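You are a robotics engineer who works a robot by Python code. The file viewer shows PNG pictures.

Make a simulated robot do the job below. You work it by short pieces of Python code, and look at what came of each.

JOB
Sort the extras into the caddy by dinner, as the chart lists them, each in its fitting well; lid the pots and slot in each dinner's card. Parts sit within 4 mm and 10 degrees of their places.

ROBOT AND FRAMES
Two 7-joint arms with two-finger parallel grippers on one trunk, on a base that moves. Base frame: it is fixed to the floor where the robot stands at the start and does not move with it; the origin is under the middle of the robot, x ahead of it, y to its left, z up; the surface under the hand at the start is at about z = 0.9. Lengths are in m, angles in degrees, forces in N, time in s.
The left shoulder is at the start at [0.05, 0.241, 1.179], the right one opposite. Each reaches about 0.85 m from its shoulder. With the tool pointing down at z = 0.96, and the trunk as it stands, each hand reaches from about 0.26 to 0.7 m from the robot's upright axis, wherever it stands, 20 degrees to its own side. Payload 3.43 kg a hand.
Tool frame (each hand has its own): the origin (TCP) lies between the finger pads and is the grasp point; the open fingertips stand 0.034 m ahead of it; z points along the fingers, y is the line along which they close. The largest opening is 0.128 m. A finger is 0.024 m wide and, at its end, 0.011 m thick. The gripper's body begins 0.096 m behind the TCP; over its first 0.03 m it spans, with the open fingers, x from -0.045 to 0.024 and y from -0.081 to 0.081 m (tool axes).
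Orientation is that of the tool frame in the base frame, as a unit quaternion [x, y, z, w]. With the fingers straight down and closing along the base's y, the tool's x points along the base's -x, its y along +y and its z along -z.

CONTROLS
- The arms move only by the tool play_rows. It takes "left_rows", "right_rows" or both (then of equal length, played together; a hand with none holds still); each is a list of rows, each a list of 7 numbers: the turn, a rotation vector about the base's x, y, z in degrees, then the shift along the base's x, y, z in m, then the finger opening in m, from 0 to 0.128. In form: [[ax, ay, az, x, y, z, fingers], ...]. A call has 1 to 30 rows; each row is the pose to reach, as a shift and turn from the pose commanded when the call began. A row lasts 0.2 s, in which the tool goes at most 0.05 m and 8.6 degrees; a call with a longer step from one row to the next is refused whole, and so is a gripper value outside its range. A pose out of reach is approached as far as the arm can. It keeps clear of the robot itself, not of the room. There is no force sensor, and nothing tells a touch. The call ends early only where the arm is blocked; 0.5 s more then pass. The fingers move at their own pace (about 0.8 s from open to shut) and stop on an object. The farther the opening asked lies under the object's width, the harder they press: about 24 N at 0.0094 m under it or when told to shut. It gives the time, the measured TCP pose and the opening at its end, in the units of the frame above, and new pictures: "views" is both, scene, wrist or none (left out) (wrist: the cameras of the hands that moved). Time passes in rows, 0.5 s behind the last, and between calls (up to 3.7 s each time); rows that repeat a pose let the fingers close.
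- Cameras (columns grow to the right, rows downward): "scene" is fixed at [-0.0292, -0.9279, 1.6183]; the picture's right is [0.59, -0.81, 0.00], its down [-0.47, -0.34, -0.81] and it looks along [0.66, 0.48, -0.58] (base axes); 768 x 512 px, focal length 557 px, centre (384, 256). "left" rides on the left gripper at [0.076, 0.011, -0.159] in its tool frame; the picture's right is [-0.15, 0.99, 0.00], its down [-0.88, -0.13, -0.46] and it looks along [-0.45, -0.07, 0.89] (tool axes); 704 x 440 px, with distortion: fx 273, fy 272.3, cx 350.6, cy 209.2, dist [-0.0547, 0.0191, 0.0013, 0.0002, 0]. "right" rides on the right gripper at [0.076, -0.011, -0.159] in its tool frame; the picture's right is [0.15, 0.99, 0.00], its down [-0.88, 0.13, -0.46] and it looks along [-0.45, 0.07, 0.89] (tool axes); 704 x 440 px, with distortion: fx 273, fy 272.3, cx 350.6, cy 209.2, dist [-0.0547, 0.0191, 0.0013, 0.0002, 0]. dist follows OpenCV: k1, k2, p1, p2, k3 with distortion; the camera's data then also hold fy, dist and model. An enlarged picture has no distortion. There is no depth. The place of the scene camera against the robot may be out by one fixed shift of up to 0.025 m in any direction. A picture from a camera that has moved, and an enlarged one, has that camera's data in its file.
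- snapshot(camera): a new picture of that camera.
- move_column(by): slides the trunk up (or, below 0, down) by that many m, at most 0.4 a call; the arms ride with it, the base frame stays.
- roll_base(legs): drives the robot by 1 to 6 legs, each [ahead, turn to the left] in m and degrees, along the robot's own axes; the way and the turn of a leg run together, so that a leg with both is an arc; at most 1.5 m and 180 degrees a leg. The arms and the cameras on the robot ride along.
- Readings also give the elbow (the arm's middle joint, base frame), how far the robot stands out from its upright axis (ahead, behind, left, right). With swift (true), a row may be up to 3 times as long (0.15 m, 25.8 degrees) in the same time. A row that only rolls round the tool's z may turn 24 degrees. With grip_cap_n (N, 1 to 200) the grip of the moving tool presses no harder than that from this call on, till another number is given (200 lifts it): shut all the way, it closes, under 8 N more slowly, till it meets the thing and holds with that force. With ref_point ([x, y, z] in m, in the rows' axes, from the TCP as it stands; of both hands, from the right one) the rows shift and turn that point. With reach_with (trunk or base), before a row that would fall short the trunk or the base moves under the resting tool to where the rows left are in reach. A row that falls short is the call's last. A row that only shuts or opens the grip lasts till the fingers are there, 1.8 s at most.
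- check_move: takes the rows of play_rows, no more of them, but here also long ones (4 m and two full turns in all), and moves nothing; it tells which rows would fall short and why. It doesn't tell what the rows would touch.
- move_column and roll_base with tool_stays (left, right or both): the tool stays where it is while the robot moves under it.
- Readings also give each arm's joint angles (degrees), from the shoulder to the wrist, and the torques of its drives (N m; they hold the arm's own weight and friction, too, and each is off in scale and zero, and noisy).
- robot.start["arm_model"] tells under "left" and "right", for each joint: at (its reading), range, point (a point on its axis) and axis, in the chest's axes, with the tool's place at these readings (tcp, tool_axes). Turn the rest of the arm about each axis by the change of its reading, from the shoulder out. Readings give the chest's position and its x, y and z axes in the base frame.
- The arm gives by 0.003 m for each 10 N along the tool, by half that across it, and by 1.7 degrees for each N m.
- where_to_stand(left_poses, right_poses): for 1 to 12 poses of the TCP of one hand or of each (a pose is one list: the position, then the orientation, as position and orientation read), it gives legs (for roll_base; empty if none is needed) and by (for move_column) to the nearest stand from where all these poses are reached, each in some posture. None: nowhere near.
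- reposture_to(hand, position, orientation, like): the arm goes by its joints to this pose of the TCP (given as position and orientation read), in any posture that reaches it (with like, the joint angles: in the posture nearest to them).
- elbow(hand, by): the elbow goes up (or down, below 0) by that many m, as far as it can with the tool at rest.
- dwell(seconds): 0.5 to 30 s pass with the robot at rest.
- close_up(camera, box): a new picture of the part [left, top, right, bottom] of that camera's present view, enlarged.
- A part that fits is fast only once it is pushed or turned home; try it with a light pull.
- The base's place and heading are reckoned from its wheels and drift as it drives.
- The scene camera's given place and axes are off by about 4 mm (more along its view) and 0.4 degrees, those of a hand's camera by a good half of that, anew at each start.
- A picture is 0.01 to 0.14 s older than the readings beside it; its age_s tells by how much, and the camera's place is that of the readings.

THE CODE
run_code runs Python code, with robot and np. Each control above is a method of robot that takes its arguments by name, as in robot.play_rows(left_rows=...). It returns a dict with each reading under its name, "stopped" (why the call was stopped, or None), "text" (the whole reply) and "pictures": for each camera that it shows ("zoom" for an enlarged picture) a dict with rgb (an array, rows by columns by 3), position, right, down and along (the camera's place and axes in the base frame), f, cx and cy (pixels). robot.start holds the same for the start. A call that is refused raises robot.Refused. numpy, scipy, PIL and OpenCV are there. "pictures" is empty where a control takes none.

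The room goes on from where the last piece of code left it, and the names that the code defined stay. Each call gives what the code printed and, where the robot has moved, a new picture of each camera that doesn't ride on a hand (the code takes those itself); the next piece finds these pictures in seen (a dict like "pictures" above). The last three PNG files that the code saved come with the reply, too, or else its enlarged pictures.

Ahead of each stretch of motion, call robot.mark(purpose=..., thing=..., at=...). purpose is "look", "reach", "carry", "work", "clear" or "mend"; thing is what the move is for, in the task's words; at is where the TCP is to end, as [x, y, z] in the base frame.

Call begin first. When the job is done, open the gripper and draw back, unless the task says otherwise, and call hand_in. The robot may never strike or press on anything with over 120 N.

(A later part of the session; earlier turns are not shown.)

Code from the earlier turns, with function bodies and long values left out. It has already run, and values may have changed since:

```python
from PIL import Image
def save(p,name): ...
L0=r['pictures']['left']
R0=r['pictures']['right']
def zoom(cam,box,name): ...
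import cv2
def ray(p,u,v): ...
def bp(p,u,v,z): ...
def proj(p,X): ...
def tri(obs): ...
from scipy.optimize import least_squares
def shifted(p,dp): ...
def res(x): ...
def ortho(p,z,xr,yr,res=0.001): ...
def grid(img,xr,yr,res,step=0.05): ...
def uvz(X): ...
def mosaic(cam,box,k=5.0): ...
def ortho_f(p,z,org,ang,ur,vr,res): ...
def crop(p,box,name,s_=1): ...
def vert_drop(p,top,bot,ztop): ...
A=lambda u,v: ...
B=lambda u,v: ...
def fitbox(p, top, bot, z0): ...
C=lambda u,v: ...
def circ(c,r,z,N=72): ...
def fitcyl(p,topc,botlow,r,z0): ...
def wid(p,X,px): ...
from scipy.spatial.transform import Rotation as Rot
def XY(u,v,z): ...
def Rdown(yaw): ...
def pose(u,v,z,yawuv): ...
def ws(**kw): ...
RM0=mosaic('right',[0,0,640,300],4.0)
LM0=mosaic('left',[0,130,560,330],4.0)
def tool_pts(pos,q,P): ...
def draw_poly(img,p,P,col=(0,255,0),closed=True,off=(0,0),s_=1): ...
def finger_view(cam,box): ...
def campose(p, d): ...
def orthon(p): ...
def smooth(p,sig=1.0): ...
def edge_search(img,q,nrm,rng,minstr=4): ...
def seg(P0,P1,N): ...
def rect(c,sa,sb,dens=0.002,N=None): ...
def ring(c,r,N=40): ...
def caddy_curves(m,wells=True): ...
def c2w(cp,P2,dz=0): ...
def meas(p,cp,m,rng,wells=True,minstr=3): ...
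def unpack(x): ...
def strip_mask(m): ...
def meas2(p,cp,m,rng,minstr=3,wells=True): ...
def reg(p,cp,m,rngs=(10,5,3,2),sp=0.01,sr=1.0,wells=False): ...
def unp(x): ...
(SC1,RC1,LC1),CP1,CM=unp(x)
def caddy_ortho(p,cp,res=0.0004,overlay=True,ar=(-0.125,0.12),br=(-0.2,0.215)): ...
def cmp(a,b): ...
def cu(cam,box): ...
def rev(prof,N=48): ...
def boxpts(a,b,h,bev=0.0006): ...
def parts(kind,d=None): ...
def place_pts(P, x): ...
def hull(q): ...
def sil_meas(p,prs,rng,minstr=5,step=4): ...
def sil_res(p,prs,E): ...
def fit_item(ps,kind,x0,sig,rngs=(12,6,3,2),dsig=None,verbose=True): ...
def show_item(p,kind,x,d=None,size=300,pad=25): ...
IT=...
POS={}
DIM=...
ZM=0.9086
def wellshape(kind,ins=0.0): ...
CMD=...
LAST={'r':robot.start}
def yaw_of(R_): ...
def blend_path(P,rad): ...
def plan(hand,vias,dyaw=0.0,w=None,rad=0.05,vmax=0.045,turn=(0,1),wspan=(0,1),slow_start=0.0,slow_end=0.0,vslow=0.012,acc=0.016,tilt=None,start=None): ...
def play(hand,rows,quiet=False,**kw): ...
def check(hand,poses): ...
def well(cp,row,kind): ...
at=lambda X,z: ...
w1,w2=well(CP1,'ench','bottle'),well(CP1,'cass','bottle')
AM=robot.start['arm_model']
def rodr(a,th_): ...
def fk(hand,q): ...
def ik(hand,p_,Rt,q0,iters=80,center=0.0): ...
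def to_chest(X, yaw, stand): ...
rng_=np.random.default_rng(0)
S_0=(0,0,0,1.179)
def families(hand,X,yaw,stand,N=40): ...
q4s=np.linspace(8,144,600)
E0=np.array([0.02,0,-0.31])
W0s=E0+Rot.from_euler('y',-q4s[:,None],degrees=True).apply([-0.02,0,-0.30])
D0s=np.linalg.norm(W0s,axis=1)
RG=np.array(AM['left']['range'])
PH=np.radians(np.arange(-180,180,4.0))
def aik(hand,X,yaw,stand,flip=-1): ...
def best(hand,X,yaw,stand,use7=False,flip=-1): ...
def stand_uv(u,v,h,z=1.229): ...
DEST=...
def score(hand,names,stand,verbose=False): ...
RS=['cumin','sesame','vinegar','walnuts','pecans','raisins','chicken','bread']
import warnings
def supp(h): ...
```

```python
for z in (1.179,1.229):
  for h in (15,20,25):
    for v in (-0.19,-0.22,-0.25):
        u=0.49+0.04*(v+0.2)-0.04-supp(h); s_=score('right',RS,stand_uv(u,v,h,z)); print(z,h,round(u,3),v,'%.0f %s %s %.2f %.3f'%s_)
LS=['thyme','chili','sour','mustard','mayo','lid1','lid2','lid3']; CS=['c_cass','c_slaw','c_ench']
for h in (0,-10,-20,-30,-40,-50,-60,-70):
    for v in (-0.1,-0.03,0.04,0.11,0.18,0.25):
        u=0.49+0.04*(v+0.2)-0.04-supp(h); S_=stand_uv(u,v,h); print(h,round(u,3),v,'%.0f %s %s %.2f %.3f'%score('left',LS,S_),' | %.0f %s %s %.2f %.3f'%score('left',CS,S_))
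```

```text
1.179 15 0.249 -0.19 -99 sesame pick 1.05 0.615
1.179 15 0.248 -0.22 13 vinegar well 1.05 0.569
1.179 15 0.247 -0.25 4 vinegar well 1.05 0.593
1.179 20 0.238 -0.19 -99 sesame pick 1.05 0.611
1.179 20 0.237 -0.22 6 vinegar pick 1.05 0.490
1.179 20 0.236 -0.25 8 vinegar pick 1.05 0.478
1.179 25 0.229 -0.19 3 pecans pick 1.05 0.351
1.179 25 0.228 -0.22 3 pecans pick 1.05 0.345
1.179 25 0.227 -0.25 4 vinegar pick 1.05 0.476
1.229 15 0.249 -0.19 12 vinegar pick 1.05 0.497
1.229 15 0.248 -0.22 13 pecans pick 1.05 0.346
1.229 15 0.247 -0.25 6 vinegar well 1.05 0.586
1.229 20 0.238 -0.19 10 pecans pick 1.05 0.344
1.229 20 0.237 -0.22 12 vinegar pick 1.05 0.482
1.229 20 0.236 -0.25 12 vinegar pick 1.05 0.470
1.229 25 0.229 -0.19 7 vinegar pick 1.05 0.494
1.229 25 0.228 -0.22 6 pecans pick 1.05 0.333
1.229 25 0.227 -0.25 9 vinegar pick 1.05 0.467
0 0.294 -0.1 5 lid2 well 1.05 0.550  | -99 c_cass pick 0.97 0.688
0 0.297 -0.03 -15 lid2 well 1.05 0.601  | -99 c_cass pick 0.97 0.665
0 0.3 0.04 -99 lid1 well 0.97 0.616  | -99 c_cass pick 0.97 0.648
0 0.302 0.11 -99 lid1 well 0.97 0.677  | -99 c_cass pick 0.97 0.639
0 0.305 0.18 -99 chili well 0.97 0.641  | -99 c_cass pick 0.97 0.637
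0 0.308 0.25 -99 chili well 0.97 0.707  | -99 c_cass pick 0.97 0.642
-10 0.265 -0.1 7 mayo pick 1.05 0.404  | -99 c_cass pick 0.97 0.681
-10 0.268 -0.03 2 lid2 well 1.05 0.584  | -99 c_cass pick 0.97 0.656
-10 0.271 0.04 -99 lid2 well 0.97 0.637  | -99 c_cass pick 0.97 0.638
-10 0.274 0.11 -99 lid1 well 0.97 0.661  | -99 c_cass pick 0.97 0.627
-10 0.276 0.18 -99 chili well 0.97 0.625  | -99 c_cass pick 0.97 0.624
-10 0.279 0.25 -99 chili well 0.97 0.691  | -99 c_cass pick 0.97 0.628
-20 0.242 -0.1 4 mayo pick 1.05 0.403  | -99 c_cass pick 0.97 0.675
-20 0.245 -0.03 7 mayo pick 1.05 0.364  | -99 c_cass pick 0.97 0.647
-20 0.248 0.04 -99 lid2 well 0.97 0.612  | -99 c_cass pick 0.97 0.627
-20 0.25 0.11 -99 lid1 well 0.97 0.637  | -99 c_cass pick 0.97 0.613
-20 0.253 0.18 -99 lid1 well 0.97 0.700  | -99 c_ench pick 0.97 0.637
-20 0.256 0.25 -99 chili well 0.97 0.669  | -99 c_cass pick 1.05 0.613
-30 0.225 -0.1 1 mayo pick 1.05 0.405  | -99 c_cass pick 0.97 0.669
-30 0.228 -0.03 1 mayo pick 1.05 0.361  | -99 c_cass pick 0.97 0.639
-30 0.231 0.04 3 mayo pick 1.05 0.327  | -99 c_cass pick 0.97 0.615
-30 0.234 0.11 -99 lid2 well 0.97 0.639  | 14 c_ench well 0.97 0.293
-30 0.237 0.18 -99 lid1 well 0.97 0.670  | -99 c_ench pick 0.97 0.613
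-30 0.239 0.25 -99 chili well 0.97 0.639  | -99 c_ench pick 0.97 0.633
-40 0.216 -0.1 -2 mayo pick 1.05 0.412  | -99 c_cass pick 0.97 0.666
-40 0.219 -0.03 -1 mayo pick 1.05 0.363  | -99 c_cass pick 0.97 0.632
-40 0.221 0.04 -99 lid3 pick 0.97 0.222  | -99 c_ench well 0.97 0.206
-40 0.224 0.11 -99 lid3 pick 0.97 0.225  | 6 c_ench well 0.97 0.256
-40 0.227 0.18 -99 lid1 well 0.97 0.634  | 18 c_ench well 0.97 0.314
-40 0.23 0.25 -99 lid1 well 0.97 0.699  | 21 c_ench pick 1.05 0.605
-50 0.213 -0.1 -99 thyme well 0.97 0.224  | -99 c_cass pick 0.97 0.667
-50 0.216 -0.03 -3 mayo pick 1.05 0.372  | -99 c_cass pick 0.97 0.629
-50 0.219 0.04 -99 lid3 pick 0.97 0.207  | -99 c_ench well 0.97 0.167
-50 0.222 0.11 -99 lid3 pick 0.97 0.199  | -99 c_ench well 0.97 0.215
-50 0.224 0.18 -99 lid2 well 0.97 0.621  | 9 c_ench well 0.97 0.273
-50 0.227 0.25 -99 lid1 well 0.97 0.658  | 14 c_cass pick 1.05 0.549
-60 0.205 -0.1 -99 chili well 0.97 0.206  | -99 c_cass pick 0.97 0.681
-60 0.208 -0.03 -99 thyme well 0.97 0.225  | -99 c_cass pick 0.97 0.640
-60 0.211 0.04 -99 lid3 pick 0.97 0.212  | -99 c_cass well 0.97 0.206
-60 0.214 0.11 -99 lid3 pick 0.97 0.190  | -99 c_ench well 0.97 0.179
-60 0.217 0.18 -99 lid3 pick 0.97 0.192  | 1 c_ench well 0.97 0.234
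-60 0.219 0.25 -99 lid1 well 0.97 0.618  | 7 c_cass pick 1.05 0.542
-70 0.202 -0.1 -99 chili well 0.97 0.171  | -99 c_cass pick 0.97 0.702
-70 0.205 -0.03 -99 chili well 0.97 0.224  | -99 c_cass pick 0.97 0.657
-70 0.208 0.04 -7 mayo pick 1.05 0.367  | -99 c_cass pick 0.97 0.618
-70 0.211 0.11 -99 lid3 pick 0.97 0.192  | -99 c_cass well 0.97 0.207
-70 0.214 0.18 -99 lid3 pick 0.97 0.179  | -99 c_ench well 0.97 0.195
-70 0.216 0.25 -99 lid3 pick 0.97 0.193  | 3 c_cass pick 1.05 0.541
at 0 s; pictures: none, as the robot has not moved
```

```python
RS2=[k for k in RS if k!='sesame']
for u,v in [(0.26,-0.11),(0.26,-0.14),(0.26,-0.17),(0.28,-0.11),(0.28,-0.14),(0.30,-0.11),(0.30,-0.14),(0.245,-0.17),(0.245,-0.14)]:
    for h in (-15,-10,-5,0,5,10,15):
        clr=0.49+0.04*(v+0.2)-u-supp(h)
        if clr<0.025: continue
        S_=stand_uv(u,v,h); print(u,v,h,'clr %.3f'%clr,'R %.0f %s %s %.2f %.3f'%score('right',RS2,S_),'ses %.3f'%best('right',at(POS['sesame'],1.0),-18,S_)[1],' | L %.0f %s %s %.2f %.3f'%score('left',LS,S_))
```

```text
0.26 -0.11 -15 clr 0.032 R -99 bread pick 1.05 0.612 ses 0.732  | L 7 mayo pick 1.05 0.403
0.26 -0.11 -10 clr 0.045 R -99 cumin pick 0.97 0.685 ses 0.711  | L 8 mayo pick 1.05 0.414
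0.26 -0.11 -5 clr 0.059 R -99 cumin pick 0.97 0.664 ses 0.692  | L 13 lid2 well 1.05 0.548
0.26 -0.11 0 clr 0.074 R -99 cumin pick 0.97 0.644 ses 0.673  | L -99 lid2 pick 0.97 0.619
0.26 -0.11 5 clr 0.059 R -99 cumin pick 0.97 0.624 ses 0.656  | L -99 lid2 pick 0.97 0.639
0.26 -0.11 10 clr 0.045 R 12 pecans pick 1.05 0.379 ses 0.640  | L -99 lid2 pick 0.97 0.659
0.26 -0.11 15 clr 0.032 R 7 pecans pick 1.05 0.364 ses 0.626  | L -99 lid2 pick 0.97 0.680
0.26 -0.14 -15 clr 0.031 R -99 cumin pick 0.97 0.704 ses 0.722  | L 6 lid3 pick 1.05 0.299
0.26 -0.14 -10 clr 0.044 R -99 cumin pick 0.97 0.683 ses 0.702  | L 8 mayo pick 1.05 0.431
0.26 -0.14 -5 clr 0.057 R -99 cumin pick 0.97 0.661 ses 0.682  | L -99 lid2 pick 1.05 0.612
0.26 -0.14 0 clr 0.072 R -99 cumin pick 0.97 0.641 ses 0.663  | L -99 lid2 pick 0.97 0.628
0.26 -0.14 5 clr 0.057 R -99 cumin pick 0.97 0.620 ses 0.645  | L -99 lid2 pick 0.97 0.647
0.26 -0.14 10 clr 0.044 R 14 pecans pick 1.05 0.369 ses 0.628  | L -99 lid2 pick 0.97 0.667
0.26 -0.14 15 clr 0.031 R 10 pecans pick 1.05 0.353 ses 0.614  | L -99 chili pick 0.97 0.614
0.26 -0.17 -15 clr 0.030 R -99 cumin pick 0.97 0.703 ses 0.714  | L 5 mayo pick 1.05 0.441
0.26 -0.17 -10 clr 0.042 R -99 cumin pick 0.97 0.681 ses 0.693  | L 7 mayo pick 1.05 0.450
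0.26 -0.17 -5 clr 0.056 R -99 cumin pick 0.97 0.660 ses 0.673  | L -99 lid2 pick 0.97 0.620
0.26 -0.17 0 clr 0.071 R -99 cumin pick 0.97 0.639 ses 0.654  | L -99 lid2 pick 0.97 0.637
0.26 -0.17 5 clr 0.056 R -99 cumin pick 0.97 0.618 ses 0.635  | L -99 lid2 pick 0.97 0.656
0.26 -0.17 10 clr 0.042 R 14 pecans pick 1.05 0.361 ses 0.618  | L -99 lid2 pick 0.97 0.676
0.26 -0.17 15 clr 0.030 R 11 pecans pick 1.05 0.344 ses 0.603  | L -99 chili pick 0.97 0.622
0.28 -0.11 -5 clr 0.039 R -99 cumin pick 0.97 0.644 ses 0.673  | L 11 mayo pick 1.05 0.411
0.28 -0.11 0 clr 0.054 R -99 cumin pick 0.97 0.624 ses 0.655  | L 6 lid2 well 1.05 0.552
0.28 -0.11 5 clr 0.039 R 14 pecans pick 1.05 0.376 ses 0.637  | L -99 lid2 pick 0.97 0.619
0.28 -0.14 -5 clr 0.037 R -99 cumin pick 0.97 0.641 ses 0.663  | L 11 mayo pick 1.05 0.427
0.28 -0.14 0 clr 0.052 R -99 cumin pick 0.97 0.621 ses 0.644  | L 10 lid2 pick 1.05 0.611
0.28 -0.14 5 clr 0.037 R 15 pecans pick 1.05 0.367 ses 0.626  | L -99 lid2 pick 0.97 0.628
0.3 -0.11 0 clr 0.034 R 18 vinegar well 1.05 0.503 ses 0.636  | L 8 lid3 well 0.97 0.449
0.3 -0.14 0 clr 0.032 R 12 vinegar well 1.05 0.524 ses 0.625  | L 13 lid3 well 0.97 0.423
0.245 -0.17 -15 clr 0.045 R -99 cumin pick 0.97 0.718 ses 0.728  | L 6 lid3 pick 1.05 0.326
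0.245 -0.17 -10 clr 0.057 R -99 cumin pick 0.97 0.696 ses 0.708  | L -99 lid2 pick 0.97 0.617
0.245 -0.17 -5 clr 0.071 R -99 cumin pick 0.97 0.675 ses 0.687  | L -99 lid2 pick 0.97 0.634
0.245 -0.17 0 clr 0.086 R -99 cumin pick 0.97 0.654 ses 0.668  | L -99 lid2 pick 0.97 0.651
0.245 -0.17 5 clr 0.071 R -99 cumin pick 0.97 0.633 ses 0.649  | L -99 lid2 pick 0.97 0.670
0.245 -0.17 10 clr 0.057 R -99 cumin pick 0.97 0.613 ses 0.632  | L -99 chili pick 0.97 0.615
0.245 -0.17 15 clr 0.045 R 13 vinegar pick 1.05 0.510 ses 0.617  | L -99 chili pick 0.97 0.636
0.245 -0.14 -15 clr 0.046 R -99 bread pick 0.97 0.614 ses 0.737  | L 6 lid3 pick 1.05 0.312
0.245 -0.14 -10 clr 0.059 R -99 cumin pick 0.97 0.698 ses 0.716  | L 10 lid3 pick 1.05 0.327
0.245 -0.14 -5 clr 0.072 R -99 cumin pick 0.97 0.676 ses 0.696  | L -99 lid2 pick 0.97 0.624
0.245 -0.14 0 clr 0.087 R -99 cumin pick 0.97 0.655 ses 0.677  | L -99 lid2 pick 0.97 0.642
0.245 -0.14 5 clr 0.072 R -99 cumin pick 0.97 0.635 ses 0.659  | L -99 lid2 pick 0.97 0.661
0.245 -0.14 10 clr 0.059 R -99 cumin pick 0.97 0.616 ses 0.642  | L -99 lid2 pick 0.97 0.681
0.245 -0.14 15 clr 0.046 R 10 pecans pick 1.05 0.367 ses 0.627  | L -99 chili pick 0.97 0.628
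at 0 s; pictures: none, as the robot has not moved
```

```python
q0=np.array(robot.start['right_joint angles'])
for flip,yw in ((-1,0),(-1,30),(1,-63),(1,-45)):
  for z in (1.08,):
    Q,d,el=aik('right',at(POS['hot'],z),yw,S_0,flip)
    for ph in (0,12,24):
        i=np.argmin(np.abs(np.degrees(PH)-ph)); q1=Q[i]
        path=np.array([fk('right',q0+(q1-q0)*s_)[0] for s_ in np.linspace(0,1,21)])+[0,0,1.179]
        a,b=path[0],path[-1]; dd=(b-a)/np.linalg.norm(b-a); dev=np.linalg.norm(np.cross(path-a,dd),axis=1).max()
        print(flip,yw,z,ph,q1.round(0),'end',b.round(3),'dev %.3f zmin %.3f zmax %.3f'%(dev,path[:,2].min(),path[:,2].max()))
for k in ('hot','lemon'):
    for z in (0.975,1.05): print(k,z,best('right',at(POS[k],z),-63,S_0,True,1))
for X in (w1,w2):
    for z in (0.975,1.05): print(z,best('right',at(X,z),-63,S_0,True,1))
```

```text
-1 0 1.08 0 [ 136.   73. -125.   78.  100. -102.    3.] end [ 0.427 -0.537  1.08 ] dev 0.344 zmin 1.061 zmax 1.426
-1 0 1.08 12 [ 151.   67. -148.   78.  109.  -95.    1.] end [ 0.427 -0.537  1.08 ] dev 0.305 zmin 1.050 zmax 1.393
-1 0 1.08 24 [ 158.   60. -164.   78.  118.  -88.   -2.] end [ 0.427 -0.537  1.08 ] dev 0.270 zmin 1.035 zmax 1.361
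-1 30 1.08 0 [ 136.   73. -125.   78.  100. -102.  -27.] end [ 0.427 -0.537  1.08 ] dev 0.344 zmin 1.061 zmax 1.426
-1 30 1.08 12 [ 151.   67. -148.   78.  109.  -95.  -29.] end [ 0.427 -0.537  1.08 ] dev 0.305 zmin 1.050 zmax 1.393
-1 30 1.08 24 [ 158.   60. -164.   78.  118.  -88.  -32.] end [ 0.427 -0.537  1.08 ] dev 0.270 zmin 1.035 zmax 1.361
1 -63 1.08 0 [ 136.   73. -125.   78.  -80.  102. -114.] end [ 0.427 -0.537  1.08 ] dev 0.126 zmin 1.033 zmax 1.222
1 -63 1.08 12 [ 151.   67. -148.   78.  -71.   95. -116.] end [ 0.427 -0.537  1.08 ] dev 0.115 zmin 1.016 zmax 1.218
1 -63 1.08 24 [ 158.   60. -164.   78.  -62.   88. -119.] end [ 0.427 -0.537  1.08 ] dev 0.119 zmin 1.001 zmax 1.215
1 -45 1.08 0 [ 136.   73. -125.   78.  -80.  102. -132.] end [ 0.427 -0.537  1.08 ] dev 0.126 zmin 1.033 zmax 1.222
1 -45 1.08 12 [ 151.   67. -148.   78.  -71.   95. -134.] end [ 0.427 -0.537  1.08 ] dev 0.115 zmin 1.016 zmax 1.218
1 -45 1.08 24 [ 158.   60. -164.   78.  -62.   88. -137.] end [ 0.427 -0.537  1.08 ] dev 0.119 zmin 1.001 zmax 1.215
hot 0.975 (np.float64(16.761384001601073), np.float64(0.47995063945392025), array([  77.85865643,   78.65502652,  -69.54863255,   84.05436609,  -93.27398832,   98.238616  , -112.26099408]), np.float64(-8.0))
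hot 1.05 (np.float64(15.422131044241269), np.float64(0.49069095805020385), array([ 137.87064914,   73.43911185, -131.57786896,   80.74179786,  -78.69044068,   96.86189353, -113.75307364]), np.float64(4.0))
lemon 0.975 (np.float64(15.341827057390162), np.float64(0.5484200386167911), array([  66.35771381,   82.65817294,  -54.42574454,   59.94828539,  -98.68915437,   98.95211323, -141.31322167]), np.float64(-12.000000000000002))
lemon 1.05 (np.float64(11.197684511410841), np.float64(0.5578436508166448), array([ 135.59783192,   78.80231549, -126.38849348,   55.79538352,  -88.19041669,  101.61292795, -142.52982017]), np.float64(-4.0))
0.975 (np.float64(34.339465898324974), np.float64(0.4904589351528066), array([ 108.10189183,   30.3916102 , -112.6605341 ,   80.81471685,  -72.26551005,   79.89056651,  -71.26212196]), np.float64(20.0))
1.05 (np.float64(30.017511218365613), np.float64(0.5009740183594604), array([ 117.96100865,   28.26586889, -115.61073475,   77.44487667,  -63.62403581,   84.98248878,  -74.55534597]), np.float64(24.000000000000004))
0.975 (np.float64(31.399924955537927), np.float64(0.5581272916567134), array([ 102.95519142,   22.03319623, -111.3786731 ,   55.66529358,  -70.73974185,   83.60007504,  -86.7130019 ]), np.float64(20.0))
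1.05 (np.float64(26.890548049918536), np.float64(0.5673897017853408), array([ 112.78160739,   18.70571004, -118.91331076,   51.21399235,  -60.17832105,   88.10945195,  -90.53605717]), np.float64(28.0))
at 0 s; pictures: none, as the robot has not moved
```

```python
tgt=at(POS['hot'],1.115)
robot.mark(purpose='reach',thing='hot sauce',at=[float(x) for x in tgt])
r=robot.move_column(by=0.05); print(r['text'])
for h in CMD: CMD[h]['p']=CMD[h]['p']+[0,0,0.05]
S_0=(0,0,0,1.229)
m_,d,q1,ph=best('right',tgt,-63,S_0,True,1); print(m_,q1,ph)
Q,d,el=aik('right',tgt,-63,S_0,1); q1=Q[np.argmin(np.abs(np.degrees(PH)-0))]; print(q1)
r=robot.reposture_to(hand='right',position=[float(x) for x in tgt],orientation=[float(x) for x in Rdown(-63).as_quat()],like=[float(x) for x in q1]); print(r['text'])
CMD['right'].update(p=tgt.copy(),R=Rdown(-63)); LAST['r']=r
save(robot.snapshot(camera='right')['pictures']['right'],'a.png')
```

```text
clock: 1.2
left_position: [0.4303, 0.0952, 1.1787]
left_orientation: [-0.001, 1.0, 0.0, -0.001]
left_width: 0.1279
left_joint angles: [108.8, 26.2, -80.6, 93.4, 108.6, -106.1, 71.4]
left_joint torques: [14.85, -0.8, 7.04, -1.5, 0.3, -0.05, -0.29]
left_elbow: [0.3196, 0.3613, 1.3232]
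right_position: [0.3888, -0.3274, 1.2572]
right_orientation: [0.0, 1.0, -0.001, 0.001]
right_width: 0.128
right_joint angles: [-13.1, 135.5, 32.7, 95.9, -44.5, 96.0, -152.7]
right_joint torques: [8.5, 6.23, 4.34, -3.2, -0.02, 0.05, 0.02]
right_elbow: [0.1169, -0.4531, 1.4468]
trunk travel left (down, up): [-0.4, 0.001]
robot x, y, heading: [0.0004, 0.0014, -0.1]
stands out: [0.476, 0.28, 0.424, 0.525]
chest position: [0.0004, -0.0004, 1.2283]
chest axes: [[1.0, 0.0, -0.0003], [0.0, 1.0, 0.0001], [0.0003, -0.0001, 1.0]]
14.262934734819254 [ 140.20731882   72.24898859 -132.73706527   79.63817131  -77.63686799   98.25598431 -114.16337993] 4.0
[ 133.39206829   73.801193   -123.11176741   79.63817131  -80.59373109  100.80996646 -113.66543508]
clock: 6.5
left_position: [0.4308, 0.0948, 1.1796]
left_orientation: [-0.001, 1.0, 0.0, -0.001]
left_width: 0.1279
left_joint angles: [109.0, 26.2, -80.7, 93.3, 108.8, -106.0, 71.3]
left_joint torques: [14.47, -0.36, 6.78, -1.33, 0.22, 0.01, -0.25]
left_elbow: [0.3185, 0.3595, 1.3272]
right_position: [0.4269, -0.5364, 1.1156]
right_orientation: [0.523, 0.853, 0.0, -0.002]
right_width: 0.128
right_joint angles: [128.5, 74.4, -116.7, 79.3, -82.2, 102.4, -113.7]
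right_joint torques: [8.73, -7.85, 5.57, -0.14, -0.07, -0.1, 0.05]
right_elbow: [0.1321, -0.5367, 1.2852]
trunk travel left (down, up): [-0.4, 0.001]
robot x, y, heading: [0.0004, 0.0014, -0.1]
stands out: [0.505, 0.28, 0.424, 0.595]
chest position: [0.0001, -0.0004, 1.2286]
chest axes: [[1.0, 0.0, 0.0], [0.0, 1.0, 0.0001], [0.0, -0.0001, 1.0]]
at 6 s; pictures: scene, a.png
```

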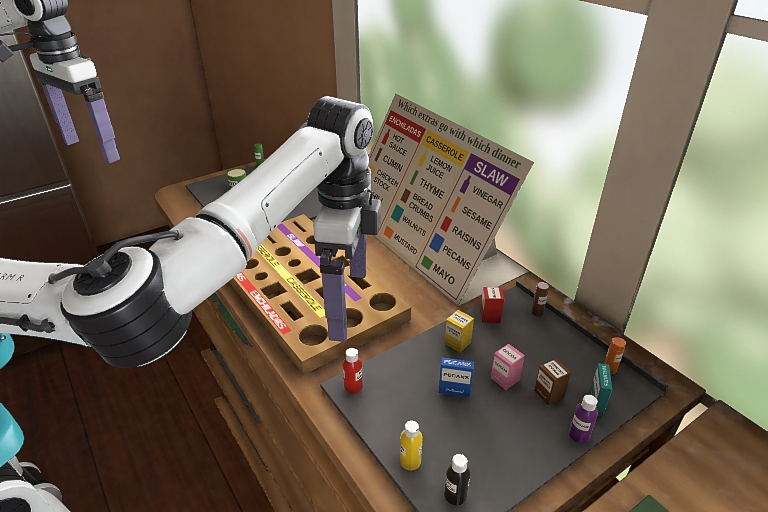

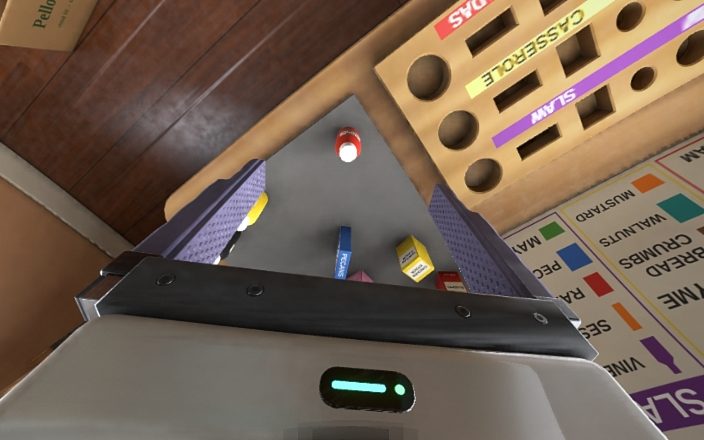

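```python
def camR(p): return np.array([p['right'],p['down'],p['along']]).T
def rel_cam(p,pos,R_): return R_.inv().apply(np.asarray(p['position'])-pos), R_.inv()*Rot.from_matrix(camR(orthon(p)))
snapR=robot.snapshot(camera='right')['pictures']['right']
print(rel_cam(snapR,CMD['right']['p'],CMD['right']['R'])[0],rel_cam(R0,np.array([0.3886,-0.3268,1.208]),Rdown(0))[0])
print(rel_cam(snapR,CMD['right']['p'],CMD['right']['R'])[1].as_euler('xyz',degrees=True),rel_cam(R0,np.array([0.3886,-0.3268,1.208]),Rdown(0))[1].as_euler('xyz',degrees=True))
r=LAST['r']; print('vs reading',rel_cam(snapR,np.array(r['right_position']),Rot.from_quat(r['right_orientation']))[0],rel_cam(snapR,np.array(r['right_position']),Rot.from_quat(r['right_orientation']))[1].as_euler('xyz',degrees=True))
snapL=robot.snapshot(camera='left')['pictures']['left']
print('left',rel_cam(snapL,CMD['left']['p'],CMD['left']['R'])[0],rel_cam(snapL,CMD['left']['p'],CMD['left']['R'])[1].as_euler('xyz',degrees=True),rel_cam(L0,np.array([0.4299,0.095,1.1292]),CMD['left']['R'])[1].as_euler('xyz',degrees=True))
for z in (0,0.2): print('carton',[bp(snapR,*q,z).round(2) for q in ((74,51),(0,45),(98,0))])
pz=cu('right',[370,0,704,210])
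d,a,b=reg(pz,CP1,CM,(8,4,2,2),sp=0.003,sr=0.4,wells=True); print(d[:3].round(4),np.degrees(d[3:]).round(2),a,b)
pi=cu('right',[290,105,410,180])
x,dd,st_=fit_item([pi],'bottle',POS['hot'],[0.004,0.004,0,0],(10,6,3,2)); print('raw cam',x.round(4),st_,POS['hot'].round(4))
x2,dd,st_=fit_item([campose(pi,d)],'bottle',POS['hot'],[0.004,0.004,0,0],(10,6,3,2)); print('caddy-registered',x2.round(4),st_)
Image.fromarray(show_item(pi,'bottle',x,size=500)).save('a.png')
Image.fromarray(caddy_ortho(campose(pz,d),CP1)).save('b.png')
```

```text
[ 0.07606142 -0.01158286 -0.1599    ] [ 0.0769 -0.0118 -0.1593]
[-26.90933743  -0.04730944  81.57164241] [-27.12348031   0.02681532  81.45911638]
vs reading [ 0.0762978  -0.01227134 -0.1590156 ] [-27.12009077   0.04240174  81.54421889]
left [ 0.07528034  0.01133141 -0.1601    ] [-27.06254738  -0.00540536  98.35511311] [-27.12997487  -0.04652045  98.37035218]
carton [array([-0.62, -1.07,  0.  ]), array([-0.86, -1.22,  0.  ]), array([-0.57, -0.83,  0.  ])]
carton [array([-0.46, -0.97,  0.2 ]), array([-0.66, -1.1 ,  0.2 ]), array([-0.42, -0.77,  0.2 ])]
[0.0007 0.003  0.    ] [ 0.09 -0.14 -0.03] 234 271
raw cam [ 0.4276 -0.5379  0.9086  0.    ] (11, 18) [ 0.4268 -0.5368  0.9086  0.    ]
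caddy-registered [ 0.4264 -0.537   0.9086  0.    ] (109, 122)
at 6 s; pictures: a.png, b.png
```

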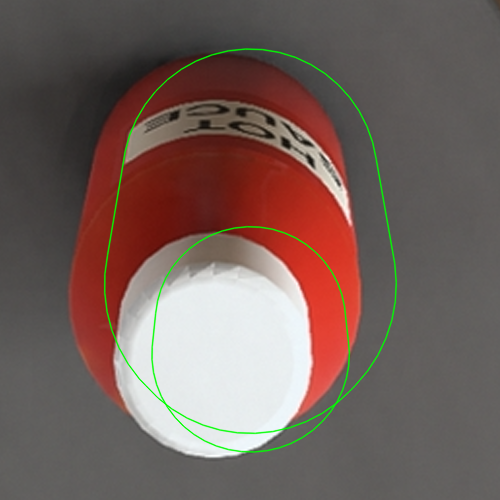

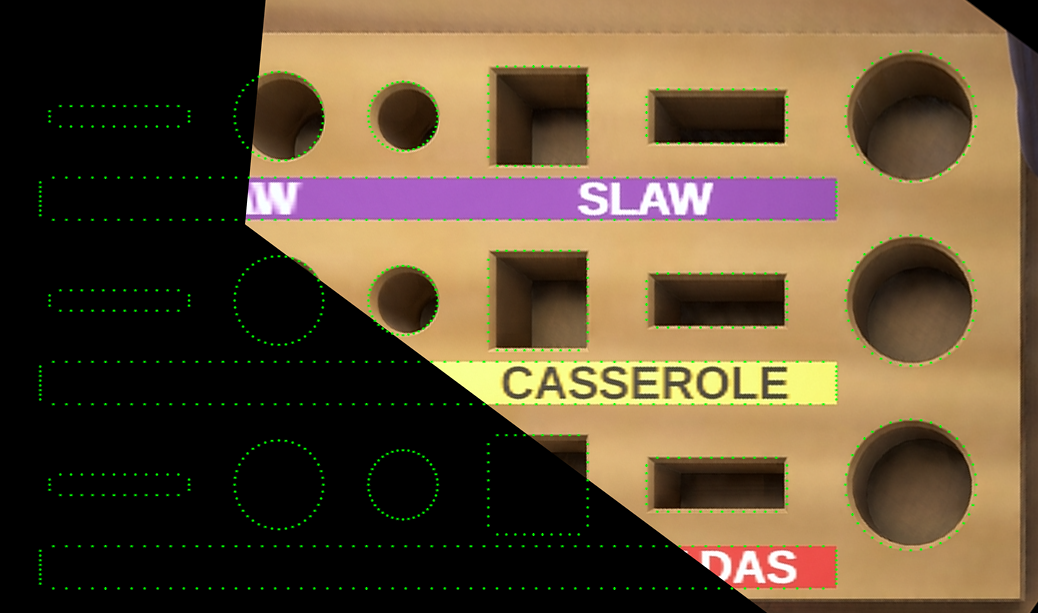

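```python
HE0={'right':(np.array([0.0762,-0.0114,-0.1594]),Rot.from_euler('xyz',[-27.1,0,81.55],degrees=True)),'left':(np.array([0.0758,0.0112,-0.1594]),Rot.from_euler('xyz',[-27.1,0,98.4],degrees=True))}
HE={'right':np.zeros(6),'left':np.zeros(6)}
def with_pose(p,hand,pos,R_,he=None):
    he=HE[hand] if he is None else he; t0_,R0_=HE0[hand]; M=(R_*Rot.from_rotvec(he[3:])*R0_).as_matrix()
    q=dict(p); q.update(position=pos+R_.apply(t0_+he[:3]),right=M[:,0],down=M[:,1],along=M[:,2]); return q
I3=Rot.identity(); O3=np.zeros(3)
FP={'right':[cu('right',[160,145,320,265]),cu('right',[390,170,550,290])],'left':[cu('left',[150,165,310,285]),cu('left',[400,140,560,260])]}
def fing_edges(sg,w,hx,tz,by):
    y=sg*(w/2+by)
    L=[seg((-0.008,y,0.034-tz),(0.008,y,0.034-tz),25),seg((-hx,y,-0.03),(-hx,y,0.031),50),seg((hx,y,-0.04),(hx,y,0.031),50)]
    return np.vstack([l[0] for l in L]),np.vstack([l[1] for l in L])
def fing_meas(p,P,T,rng):
    q=proj(p,P); tt=proj(p,P+T*1e-3)-q; tt/=np.linalg.norm(tt,axis=1)[:,None]; nr=np.c_[-tt[:,1],tt[:,0]]
    e,ok,b=edge_search(smooth(p,1.5),q,nr,rng,2.5); return e,nr,ok
ims=[]
for h in ('right','left'):
    for p,sg in zip(FP[h],(-1,1)):
        pp=with_pose(p,h,O3,I3); im=(255*(p['rgb']/255.)**0.7).astype(np.uint8)
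        for q in proj(pp,fing_edges(sg,0.128,0.012,0,0)[0]): cv2.circle(im,tuple(np.round(q*16).astype(int).tolist()),12,(0,255,0),-1,cv2.LINE_AA,4)
        ims.append(im[:440])
Image.fromarray(np.vstack([np.hstack(ims[:2]),np.hstack(ims[2:])])).save('a.png')
```

```text
at 6 s; pictures: a.png
```

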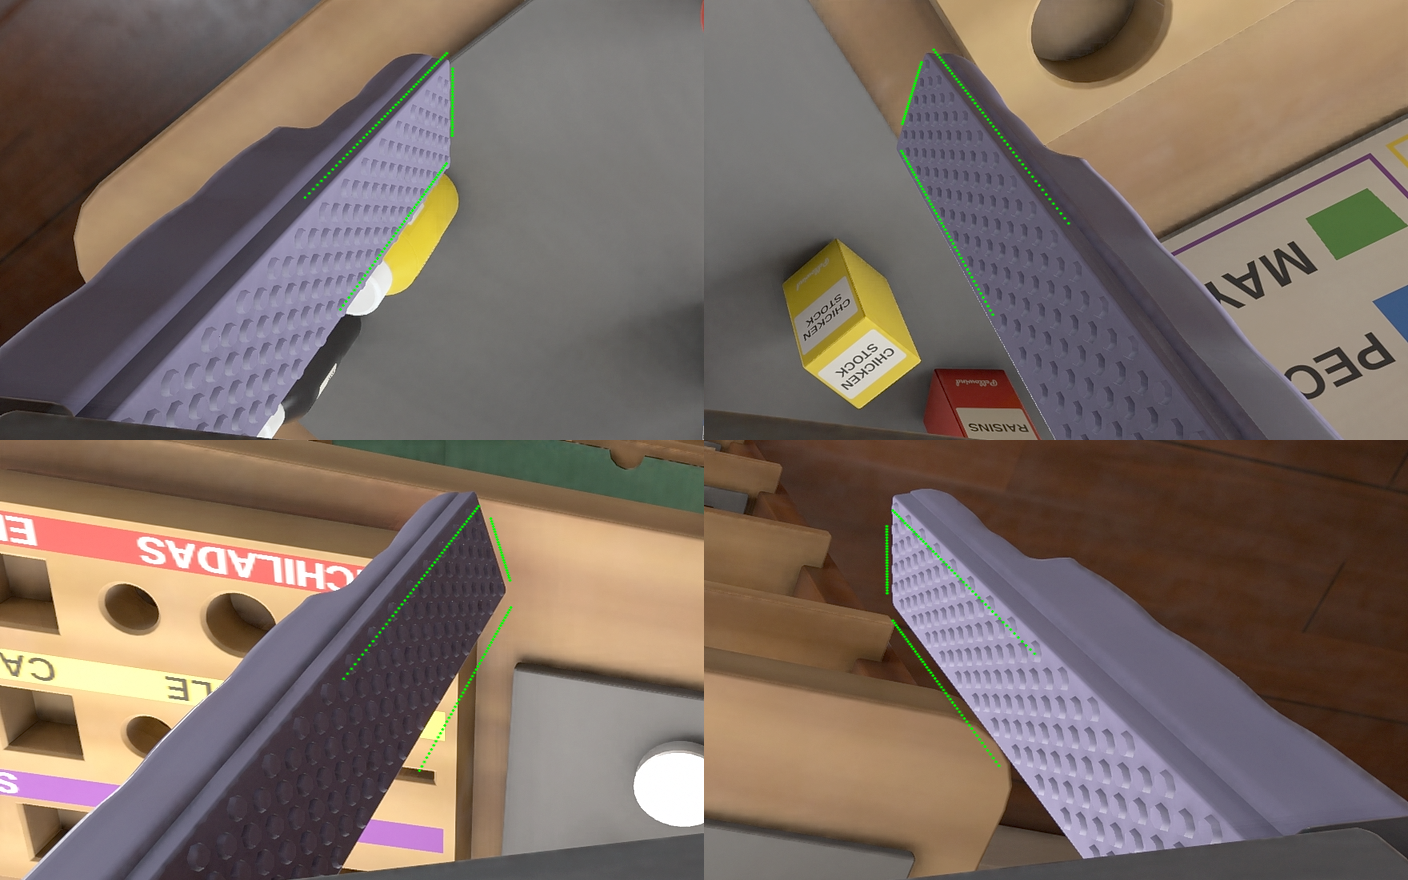

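```python
VIEWS=[]  # dict(hand,pic,pos,R,epoch,E)
def regcam(p,cp,rngs=(12,6,3,2),sp=0.004,sr=0.4):
    d,a,b=reg(p,cp,CM,rngs,sp=sp,sr=sr,wells=True); pp=campose(p,d); pp['_sm1']=smooth(p); return pp,d,a,b
def add_view(hand,pic,pos,R_,cp,epoch,rngs=(12,6,3,2)):
    p=with_pose(pic,hand,pos,R_); pp,d,a,b=regcam(p,cp,rngs); e,nr,ok=meas2(pp,cp,CM,2,5,True)
    W=c2w(cp,caddy_curves(CM)[0]); ok&=np.abs(((proj(pp,W)-e)*nr).sum(1))<1.2
    VIEWS.append(dict(hand=hand,intr={k:pic[k] for k in('f','cx','cy')},pos=np.array(pos),R=R_,epoch=epoch,e=e[ok],nr=nr[ok],P=caddy_curves(CM)[0][ok]))
    return pp,d,a,b
for h,pic,pos,R_ in (('right',RM0,[0.3886,-0.3268,1.208],Rdown(0)),('left',LM0,[0.4303,0.095,1.1292],Rdown(0.1)),('right',pz,CMD['right']['p'],CMD['right']['R'])):
    pp,d,a,b=add_view(h,pic,np.array(pos),R_,CP1,0); print(h,d[:3].round(4),np.degrees(d[3:]).round(2),a,b)
CMD['left']['p']=np.array([0.4303,0.095,1.1792])
FE=[]
for h in ('right','left'):
    y=np.array([0,0,0,0.0118,0.0,0.0007])
    for rng in (16,8,4,3):
        E=[fing_meas(with_pose(p,h,O3,I3,np.r_[y[:3],0,0,0]),*fing_edges(sg,0.128,*y[3:]),rng) for p,sg in zip(FP[h],(-1,1))]
        f=lambda y: np.r_[np.concatenate([((proj(with_pose(p,h,O3,I3,np.r_[y[:3],0,0,0]),fing_edges(sg,0.128,*y[3:])[0])-e)*nr).sum(1)[ok] for p,sg,(e,nr,ok) in zip(FP[h],(-1,1),E)]),(y-[0,0,0,0.0118,0,0.0007])/[0.001,0.001,0.001,0.0002,0.0002,0.0002]]
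        s=least_squares(f,y,loss='cauchy',f_scale=max(0.7,rng/5),x_scale=1e-3); y=s.x
    print(h,(y*1000).round(2),np.median(np.abs(s.fun)).round(2),len(s.fun))
    for p,sg,(e,nr,ok) in zip(FP[h],(-1,1),E): FE.append(dict(hand=h,intr={k:p[k] for k in('f','cx','cy')},sg=sg,e=e,nr=nr,ok=ok))
CPS={0:CP1.copy()}; FG=np.array([0.0118,0,0.0007])
def rob(r_,c): return np.sign(r_)*np.sqrt(np.log1p((r_/c)**2))
def bundle(verbose=True):
    global FG,CSC
    eps=sorted(CPS); nv=len(VIEWS)
    x=np.r_[HE['right'],HE['left'],FG,0.0,CPS[eps[0]][2],np.concatenate([CPS[e_][[0,1,3]] for e_ in eps]),np.zeros(6*nv)]; o=17+3*len(eps)
    def f(x):
        he={'right':x[:6],'left':x[6:12]}; out=[]
        for i,v in enumerate(VIEWS):
            j=17+3*eps.index(v['epoch']); cp=np.r_[x[j:j+2],x[16],x[j+2]]; d=x[o+6*i:o+6*i+6]
            p=with_pose(v['intr'],v['hand'],v['pos']+d[:3],Rot.from_rotvec(d[3:])*v['R'],he[v['hand']])
            out.append(rob(((proj(p,c2w(cp,v['P']*(1+x[15])))-v['e'])*v['nr']).sum(1),0.5)*0.35); out.append(d/np.r_[[0.0005]*3,[np.radians(0.12)]*3])
        for g in FE:
            p=with_pose(g['intr'],g['hand'],O3,I3,he[g['hand']]); out.append(rob(((proj(p,fing_edges(g['sg'],0.128,*x[12:15])[0])-g['e'])*g['nr']).sum(1)[g['ok']],1.0)*0.25)
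        sg=np.r_[0.002,0.002,0.003,[np.radians(0.25)]*3]
        return np.r_[np.concatenate(out),x[:6]/sg,x[6:12]/sg,(x[12:15]-[0.0118,0,0.0007])/[0.0005,0.0005,0.0004],x[15]/0.005]
    s=least_squares(f,x,x_scale=1e-3,max_nfev=25); x=s.x; sd=np.sqrt(np.diag(np.linalg.inv(s.jac.T@s.jac)))
    if verbose:
        for k,h in enumerate(('right','left')): print(h,'he mm',(x[6*k:6*k+3]*1000).round(2),'deg',np.degrees(x[6*k+3:6*k+6]).round(2),'sd',(sd[6*k:6*k+3]*1000).round(1),np.degrees(sd[6*k+3:6*k+6]).round(2))
        print('finger',(x[12:15]*1000).round(2),'scale',x[15].round(4),sd[15].round(4),'z',x[16].round(4),sd[16].round(4))
        for k,e_ in enumerate(eps): print('epoch',e_,x[17+3*k:19+3*k].round(4),np.degrees(x[19+3*k]).round(2),sd[17+3*k:19+3*k].round(4))
        for i,v in enumerate(VIEWS): print('  view',i,v['hand'],(x[o+6*i:o+6*i+3]*1000).round(1),np.degrees(x[o+6*i+3:o+6*i+6]).round(2))
    HE['right'],HE['left']=x[:6].copy(),x[6:12].copy(); FG=x[12:15].copy()
    for k,e_ in enumerate(eps): CPS[e_]=np.r_[x[17+3*k:19+3*k],x[16],x[19+3*k]]
    for k in CM: CM[k]*=1+x[15]
    for v in VIEWS: v['P']=v['P']*(1+x[15])
bundle(); print(CP1)
```

```text
right [-0.0024  0.0003 -0.0004] [ 0.17 -0.29 -0.02] 484 525
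left [ 0.0017 -0.001  -0.0009] [-0.17 -0.07  0.3 ] 412 476
right [0.0004 0.0026 0.0003] [ 0.24 -0.04 -0.04] 234 269
right [ 2.42 -0.05 -0.82 11.91 -0.01  0.61] 0.41 249
left [-2.7   0.33  1.12 11.85  0.01  0.74] 0.3 255
right he mm [ 2.79  0.09 -0.69] deg [-0.08 -0.1   0.2 ] sd [0.5 0.4 1. ] [0.08 0.1  0.09]
left he mm [-2.48  0.59  1.68] deg [ 0.17 -0.07 -0.09] sd [0.4 0.4 1.1] [0.09 0.1  0.1 ]
finger [11.84  0.03  0.72] scale 0.0052 0.0014 z 0.9347 0.0013
epoch 0 [ 0.5746 -0.3057] -18.08 [0.0006 0.0004]
  view 0 right [0.1 0.  0. ] [ 0.05 -0.09 -0.01]
  view 1 left [-0.1 -0.1  0.2] [-0.04 -0.    0.03]
  view 2 right [-0.   0.1 -0.2] [ 0.05  0.03 -0.04]
[ 0.5742025  -0.30440104  0.93663379 -0.31274943]
at 6 s; pictures: none, as the robot has not moved
```

```python
CP=CPS[0].copy(); ZM=CP[2]-0.028
SC2,d,a,b=regcam(SC1,CP,(12,6,3,2),sp=0.005,sr=0.3); print('scene',d[:3].round(4),np.degrees(d[3:]).round(2),a,b)
for k in IT:
    kind=IT[k][0]; X0=bp(SC2,*proj(SC1,POS[k][:3])[0],ZM)
    POS[k],_,st_=fit_item([SC2],kind,[X0[0],X0[1],ZM,POS[k][3]],[0.004,0.004,0,0.1 if kind in('sq','flat') else 0],(4,3,2))
def hpic(hand,X,half):
    c=CMD[hand]; base=with_pose({k:(R0 if hand=='right' else L0)[k] for k in('f','fy','cx','cy','dist')},hand,c['p'],c['R']); q=proj(base,X).mean(0)
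    hw,hh=half*1.6,half; q=np.clip(q,[hw,hh],[704-hw,440-hh])
    return with_pose(cu(hand,[q[0]-hw,q[1]-hh,q[0]+hw,q[1]+hh]),hand,c['p'],c['R'])
def see_item(hand,k,kind,half=45,rngs=(14,8,4,2),zs=0.0):
    x0=POS[k].copy(); p=hpic(hand,x0[:3]+[0,0,DIM[kind][1]/2],half)
    x,_,st_=fit_item([p],kind,x0,[0.004,0.004,zs,0.06 if kind in('sq','flat','card') else 0],rngs)
    print(k,'seen',x[:3].round(4),'yaw %.1f'%np.degrees(x[3]),'diff mm',((x-x0)[:3]*1000).round(1),'%.1f'%np.degrees(x[3]-x0[3]),st_)
    return x,show_item(p,kind,x,size=440),p
x,im,p=see_item('right','hot','bottle',40); Image.fromarray(im).save('a.png')
x3,_,st_=fit_item([p,SC2],'bottle',x,[0.004,0.004,0.004,0],(6,3,2)); print('with scene',x3.round(4),ZM)
TIP=0.034; GH={'bottle':0.031,'tube':0.033,'sq':0.032,'flat':0.034,'pot':0.030}
g=at(x,ZM+GH['bottle']+TIP); print(g)
check('right',[(g,-63),(at(g,1.04),-63),(at(w1,1.02),-63),(at(w1,0.973),-63),(at(w1,1.05),-63),(at(POS['lemon'],1.05),-63),(at(POS['lemon'],0.972),-63),(at(POS['lemon'],1.05),-63),(at(w2,1.05),-63),(at(w2,0.973),-63)])
```

```text
scene [-0.0044 -0.0029  0.0016] [ 0.    0.01 -0.16] 620 676
hot seen [ 0.4254 -0.5394  0.9067] yaw 0.0 diff mm [-0.2 -0.4  0. ] 0.0 (99, 112)
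with scene [ 0.4253 -0.5392  0.9074  0.    ] 0.9066575657179248
[ 0.42542095 -0.5393602   0.97165757]
every row is in reach
at 6 s; pictures: scene, a.png
```

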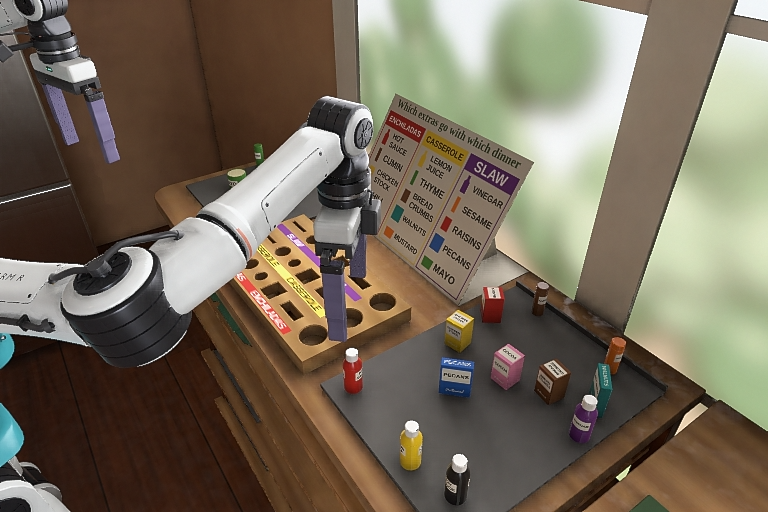

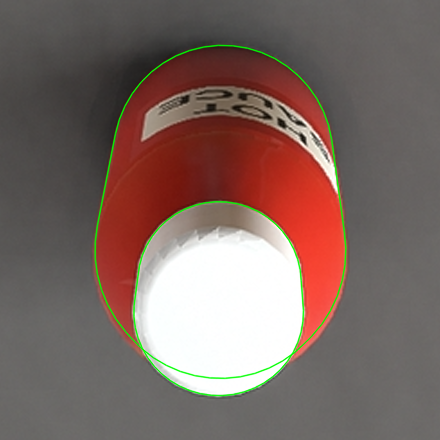

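```python
fl=lambda X:[float(x) for x in X]
def grasp(hand,name,g,wopen,wshut,dyaw=0.0,wspan=(0,0.5),above=0.05):
    robot.mark(purpose='reach',thing=name,at=fl(g)); c=CMD[hand]
    zmid=min(g[2]+above,c['p'][2]-0.012)
    rows=plan(hand,[at(g,zmid),g],dyaw,w=wopen,rad=0.02,vmax=0.035,turn=(0,max(0.15,(c['p'][2]-zmid)/(c['p'][2]-g[2]))),wspan=wspan,slow_end=0.012)
    rows.append(rows[-1][:6]+[wshut]); return play(hand,rows)
POS['hot']=x
r=grasp('right','hot sauce',g,0.054,0.018)
def fmask(p,hand,w):
    c=CMD[hand]; m=np.zeros(p['rgb'].shape[:2],np.uint8)
    for sg in (1,-1):
        P=np.array([[i*0.0128,sg*(w/2+j),z] for i in(1,-1) for j in(-0.0005,0.018) for z in(0.035,-0.08)])
        cv2.fillConvexPoly(m,np.round(hull(proj(p,c['p']+c['R'].apply(P)))[0]).astype(np.int32),1)
    return cv2.dilate(m,np.ones((7,7)))>0
def in_hand(hand,kind,xexp,half=55,rngs=(14,8,4,2),tilt=0.0,zs=0.0):
    p=hpic(hand,xexp[:3]+[0,0,DIM[kind][1]*0.55],half); p['mask']=fmask(p,hand,LAST['r'][hand+'_width'])
    x0=np.r_[xexp[:4],0,0]
    x,_,st_=fit_item([p],kind,x0,[0.003,0.003,zs,0.03 if kind in('sq','flat','card') else 0,tilt,tilt],rngs)
    c=CMD[hand]; print('in hand: base in tool mm',(c['R'].inv().apply(x[:3]-c['p'])*1000).round(1),'dyaw %.1f'%np.degrees(x[3]-xexp[3]),'tilt',np.degrees(x[4:]).round(1),st_)
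    return x,show_item(p,kind,x,size=500),p
xh,im,p=in_hand('right','bottle',x); Image.fromarray(im).save('a.png')
save(robot.snapshot(camera='right')['pictures']['right'],'b.png')
```

```text
right rows 8 t=8.9 stopped=None cmd=[ 0.4254 -0.5394  0.9717] yaw=-63.0  read-cmd mm=[-1.4  0.5 -0.4] deg=[ 0.41  0.02 -0.09] w=0.0184 q=[112, 79, -120, 84, -84, 82, -113] elbow=[ 0.13 -0.54  1.25]
in hand: base in tool mm [ 0.  0. 65.] dyaw 0.0 tilt [0. 0.] (0, 0)
at 9 s; pictures: scene, a.png, b.png
```

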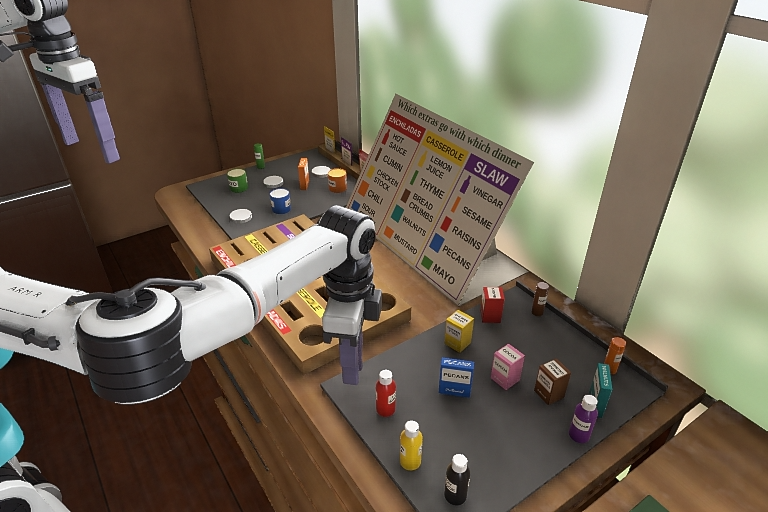

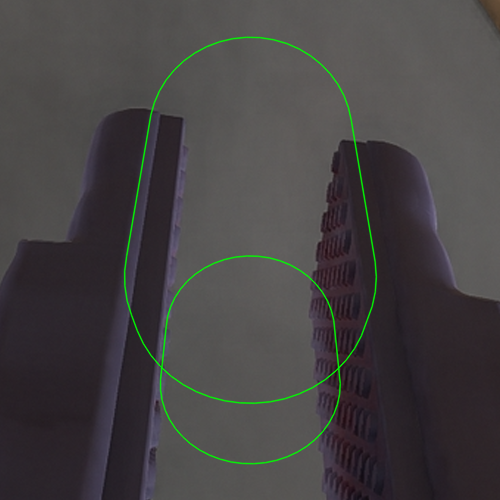

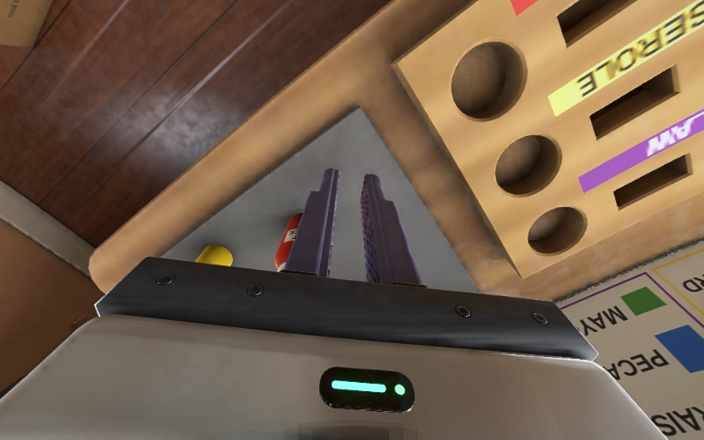

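```python
rows=plan('right',[at(g,g[2]+0.05),g],0,w=0.054,rad=0.02,vmax=0.035,turn=(0,0.6),wspan=(0,0.5),slow_end=0.012,start=dict(p=tgt,R=Rdown(-63),w=0.128)); print(np.round(rows,4))
print(r['text'])
def spic(box):
    p=cu('scene',box)
    for k in ('position','right','down','along'): p[k]=SC2[k]
    return p
def spic_at(X,half=45):
    q=proj(dict(SC2,f=556.9,cx=383.5,cy=255.5),X).mean(0); q=np.clip(q,[1.5*half,half],[768-1.5*half,512-half]); return spic([q[0]-1.5*half,q[1]-half,q[0]+1.5*half,q[1]+half])
ps=spic([300,330,450,430]); X0=bp(dict(SC2,f=556.9,cx=383.5,cy=255.5),385,375,ZM+0.08); print(X0)
xn,_,st_=fit_item([ps],'bottle',[X0[0],X0[1],ZM,0],[0.005,0.005,0,0],(16,8,4,2)); print(xn,st_,'moved',(xn-POS['hot'])[:2],'in tool',CMD['right']['R'].inv().apply(xn[:3]-CMD['right']['p']))
im=ps['rgb'].copy(); c=CMD['right']
for P in parts('bottle'):
    for xx,col in ((xn,(0,255,0)),(POS['hot'],(255,255,0))): cv2.polylines(im,[np.round(hull(proj(ps,place_pts(P,xx)))[0]*16).astype(np.int32)],True,col,1,cv2.LINE_AA,4)
Image.fromarray(im).save('a.png')
```

```text
[[ 0.      0.      0.     -0.0002 -0.0003 -0.012   0.1156]
 [ 0.      0.      0.     -0.0005 -0.001  -0.0372  0.0896]
 [ 0.      0.      0.     -0.001  -0.0019 -0.069   0.0568]
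 [ 0.      0.      0.     -0.0013 -0.0025 -0.1     0.054 ]
 [ 0.      0.      0.     -0.0013 -0.0025 -0.1227  0.054 ]
 [ 0.      0.      0.     -0.0013 -0.0025 -0.1356  0.054 ]
 [ 0.      0.      0.     -0.0013 -0.0025 -0.1433  0.054 ]]
clock: 8.9
left_position: [0.4308, 0.0948, 1.1797]
left_orientation: [-0.001, 1.0, 0.0, -0.001]
left_width: 0.1279
left_joint angles: [109.1, 26.2, -80.7, 93.3, 108.8, -106.1, 71.3]
left_joint torques: [14.38, -0.53, 6.76, -1.22, 0.22, 0.08, -0.24]
left_elbow: [0.3185, 0.3595, 1.3272]
right_position: [0.424, -0.5389, 0.9713]
right_orientation: [0.523, 0.852, 0.003, -0.002]
right_width: 0.0184
right_joint angles: [111.8, 78.7, -120.2, 84.1, -84.5, 81.7, -113.1]
right_joint torques: [9.14, -4.63, 5.85, 0.05, -0.11, -0.01, 0.06]
right_elbow: [0.128, -0.5423, 1.2511]
right joints allow a turn about the tool's z of: [280.0, -60.0]
trunk travel left (down, up): [-0.4, 0.001]
robot x, y, heading: [0.0004, 0.0014, -0.1]
stands out: [0.493, 0.28, 0.424, 0.6]
chest position: [0.0001, -0.0003, 1.2286]
chest axes: [[1.0, 0.0, 0.0], [0.0, 1.0, 0.0], [0.0, 0.0, 1.0]]
[ 0.41789025 -0.60890918  0.98665757]
[ 0.41995467 -0.60775539  0.90665757  0.        ] (113, 137) moved [-0.00546628 -0.06839519] in tool [-0.05845892 -0.03592126  0.065     ]
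at 9 s; pictures: a.png
```

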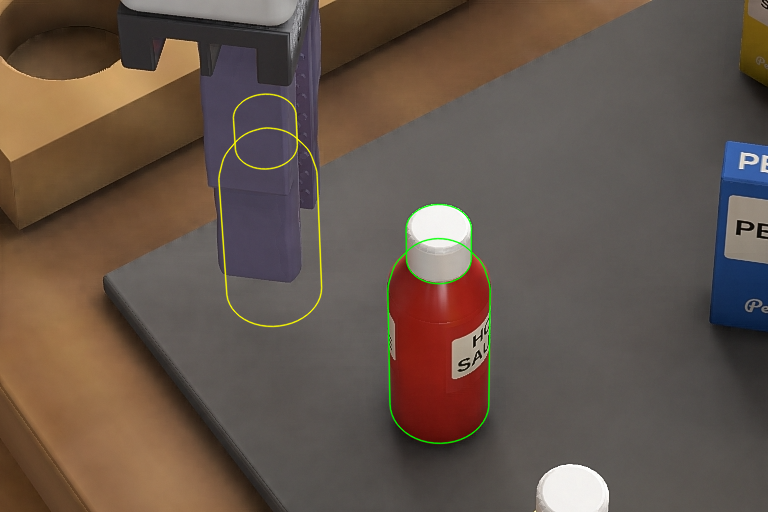

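```python
POS['hot']=xn.copy(); c=CMD['right']; g=at(xn,c['p'][2])
robot.mark(purpose='mend',thing='hot sauce',at=fl(g))
via=c['p']+c['R'].apply([-0.008,-0.0359,0])
r=play('right',plan('right',[via,g],0,w=0.064,rad=0.02,vmax=0.02,wspan=(0,0.2),slow_end=0.01))
xh,im,p=in_hand('right','bottle',xn); Image.fromarray(im).save('a.png')
ps=spic_at(g); im=ps['rgb'].copy()
for sg in (1,-1):
    for y in (0.032,0.043): draw_poly(im,ps,c['p']+c['R'].apply([[0.012,sg*y,0.034],[-0.012,sg*y,0.034],[-0.012,sg*y,0.0],[0.012,sg*y,0.0]]))
Image.fromarray(im).save('b.png')
```

```text
right rows 6 t=10.5 stopped=None cmd=[ 0.42   -0.6078  0.9717] yaw=-63.0  read-cmd mm=[-1.2 -0.  -1.2] deg=[ 0.16  0.04 -0.03] w=0.0637 q=[109, 78, -119, 70, -83, 82, -126] elbow=[ 0.13 -0.54  1.25]
in hand: base in tool mm [ 0.5 -0.  65. ] dyaw 0.0 tilt [0. 0.] (122, 159)
at 11 s; pictures: scene, a.png, b.png
```

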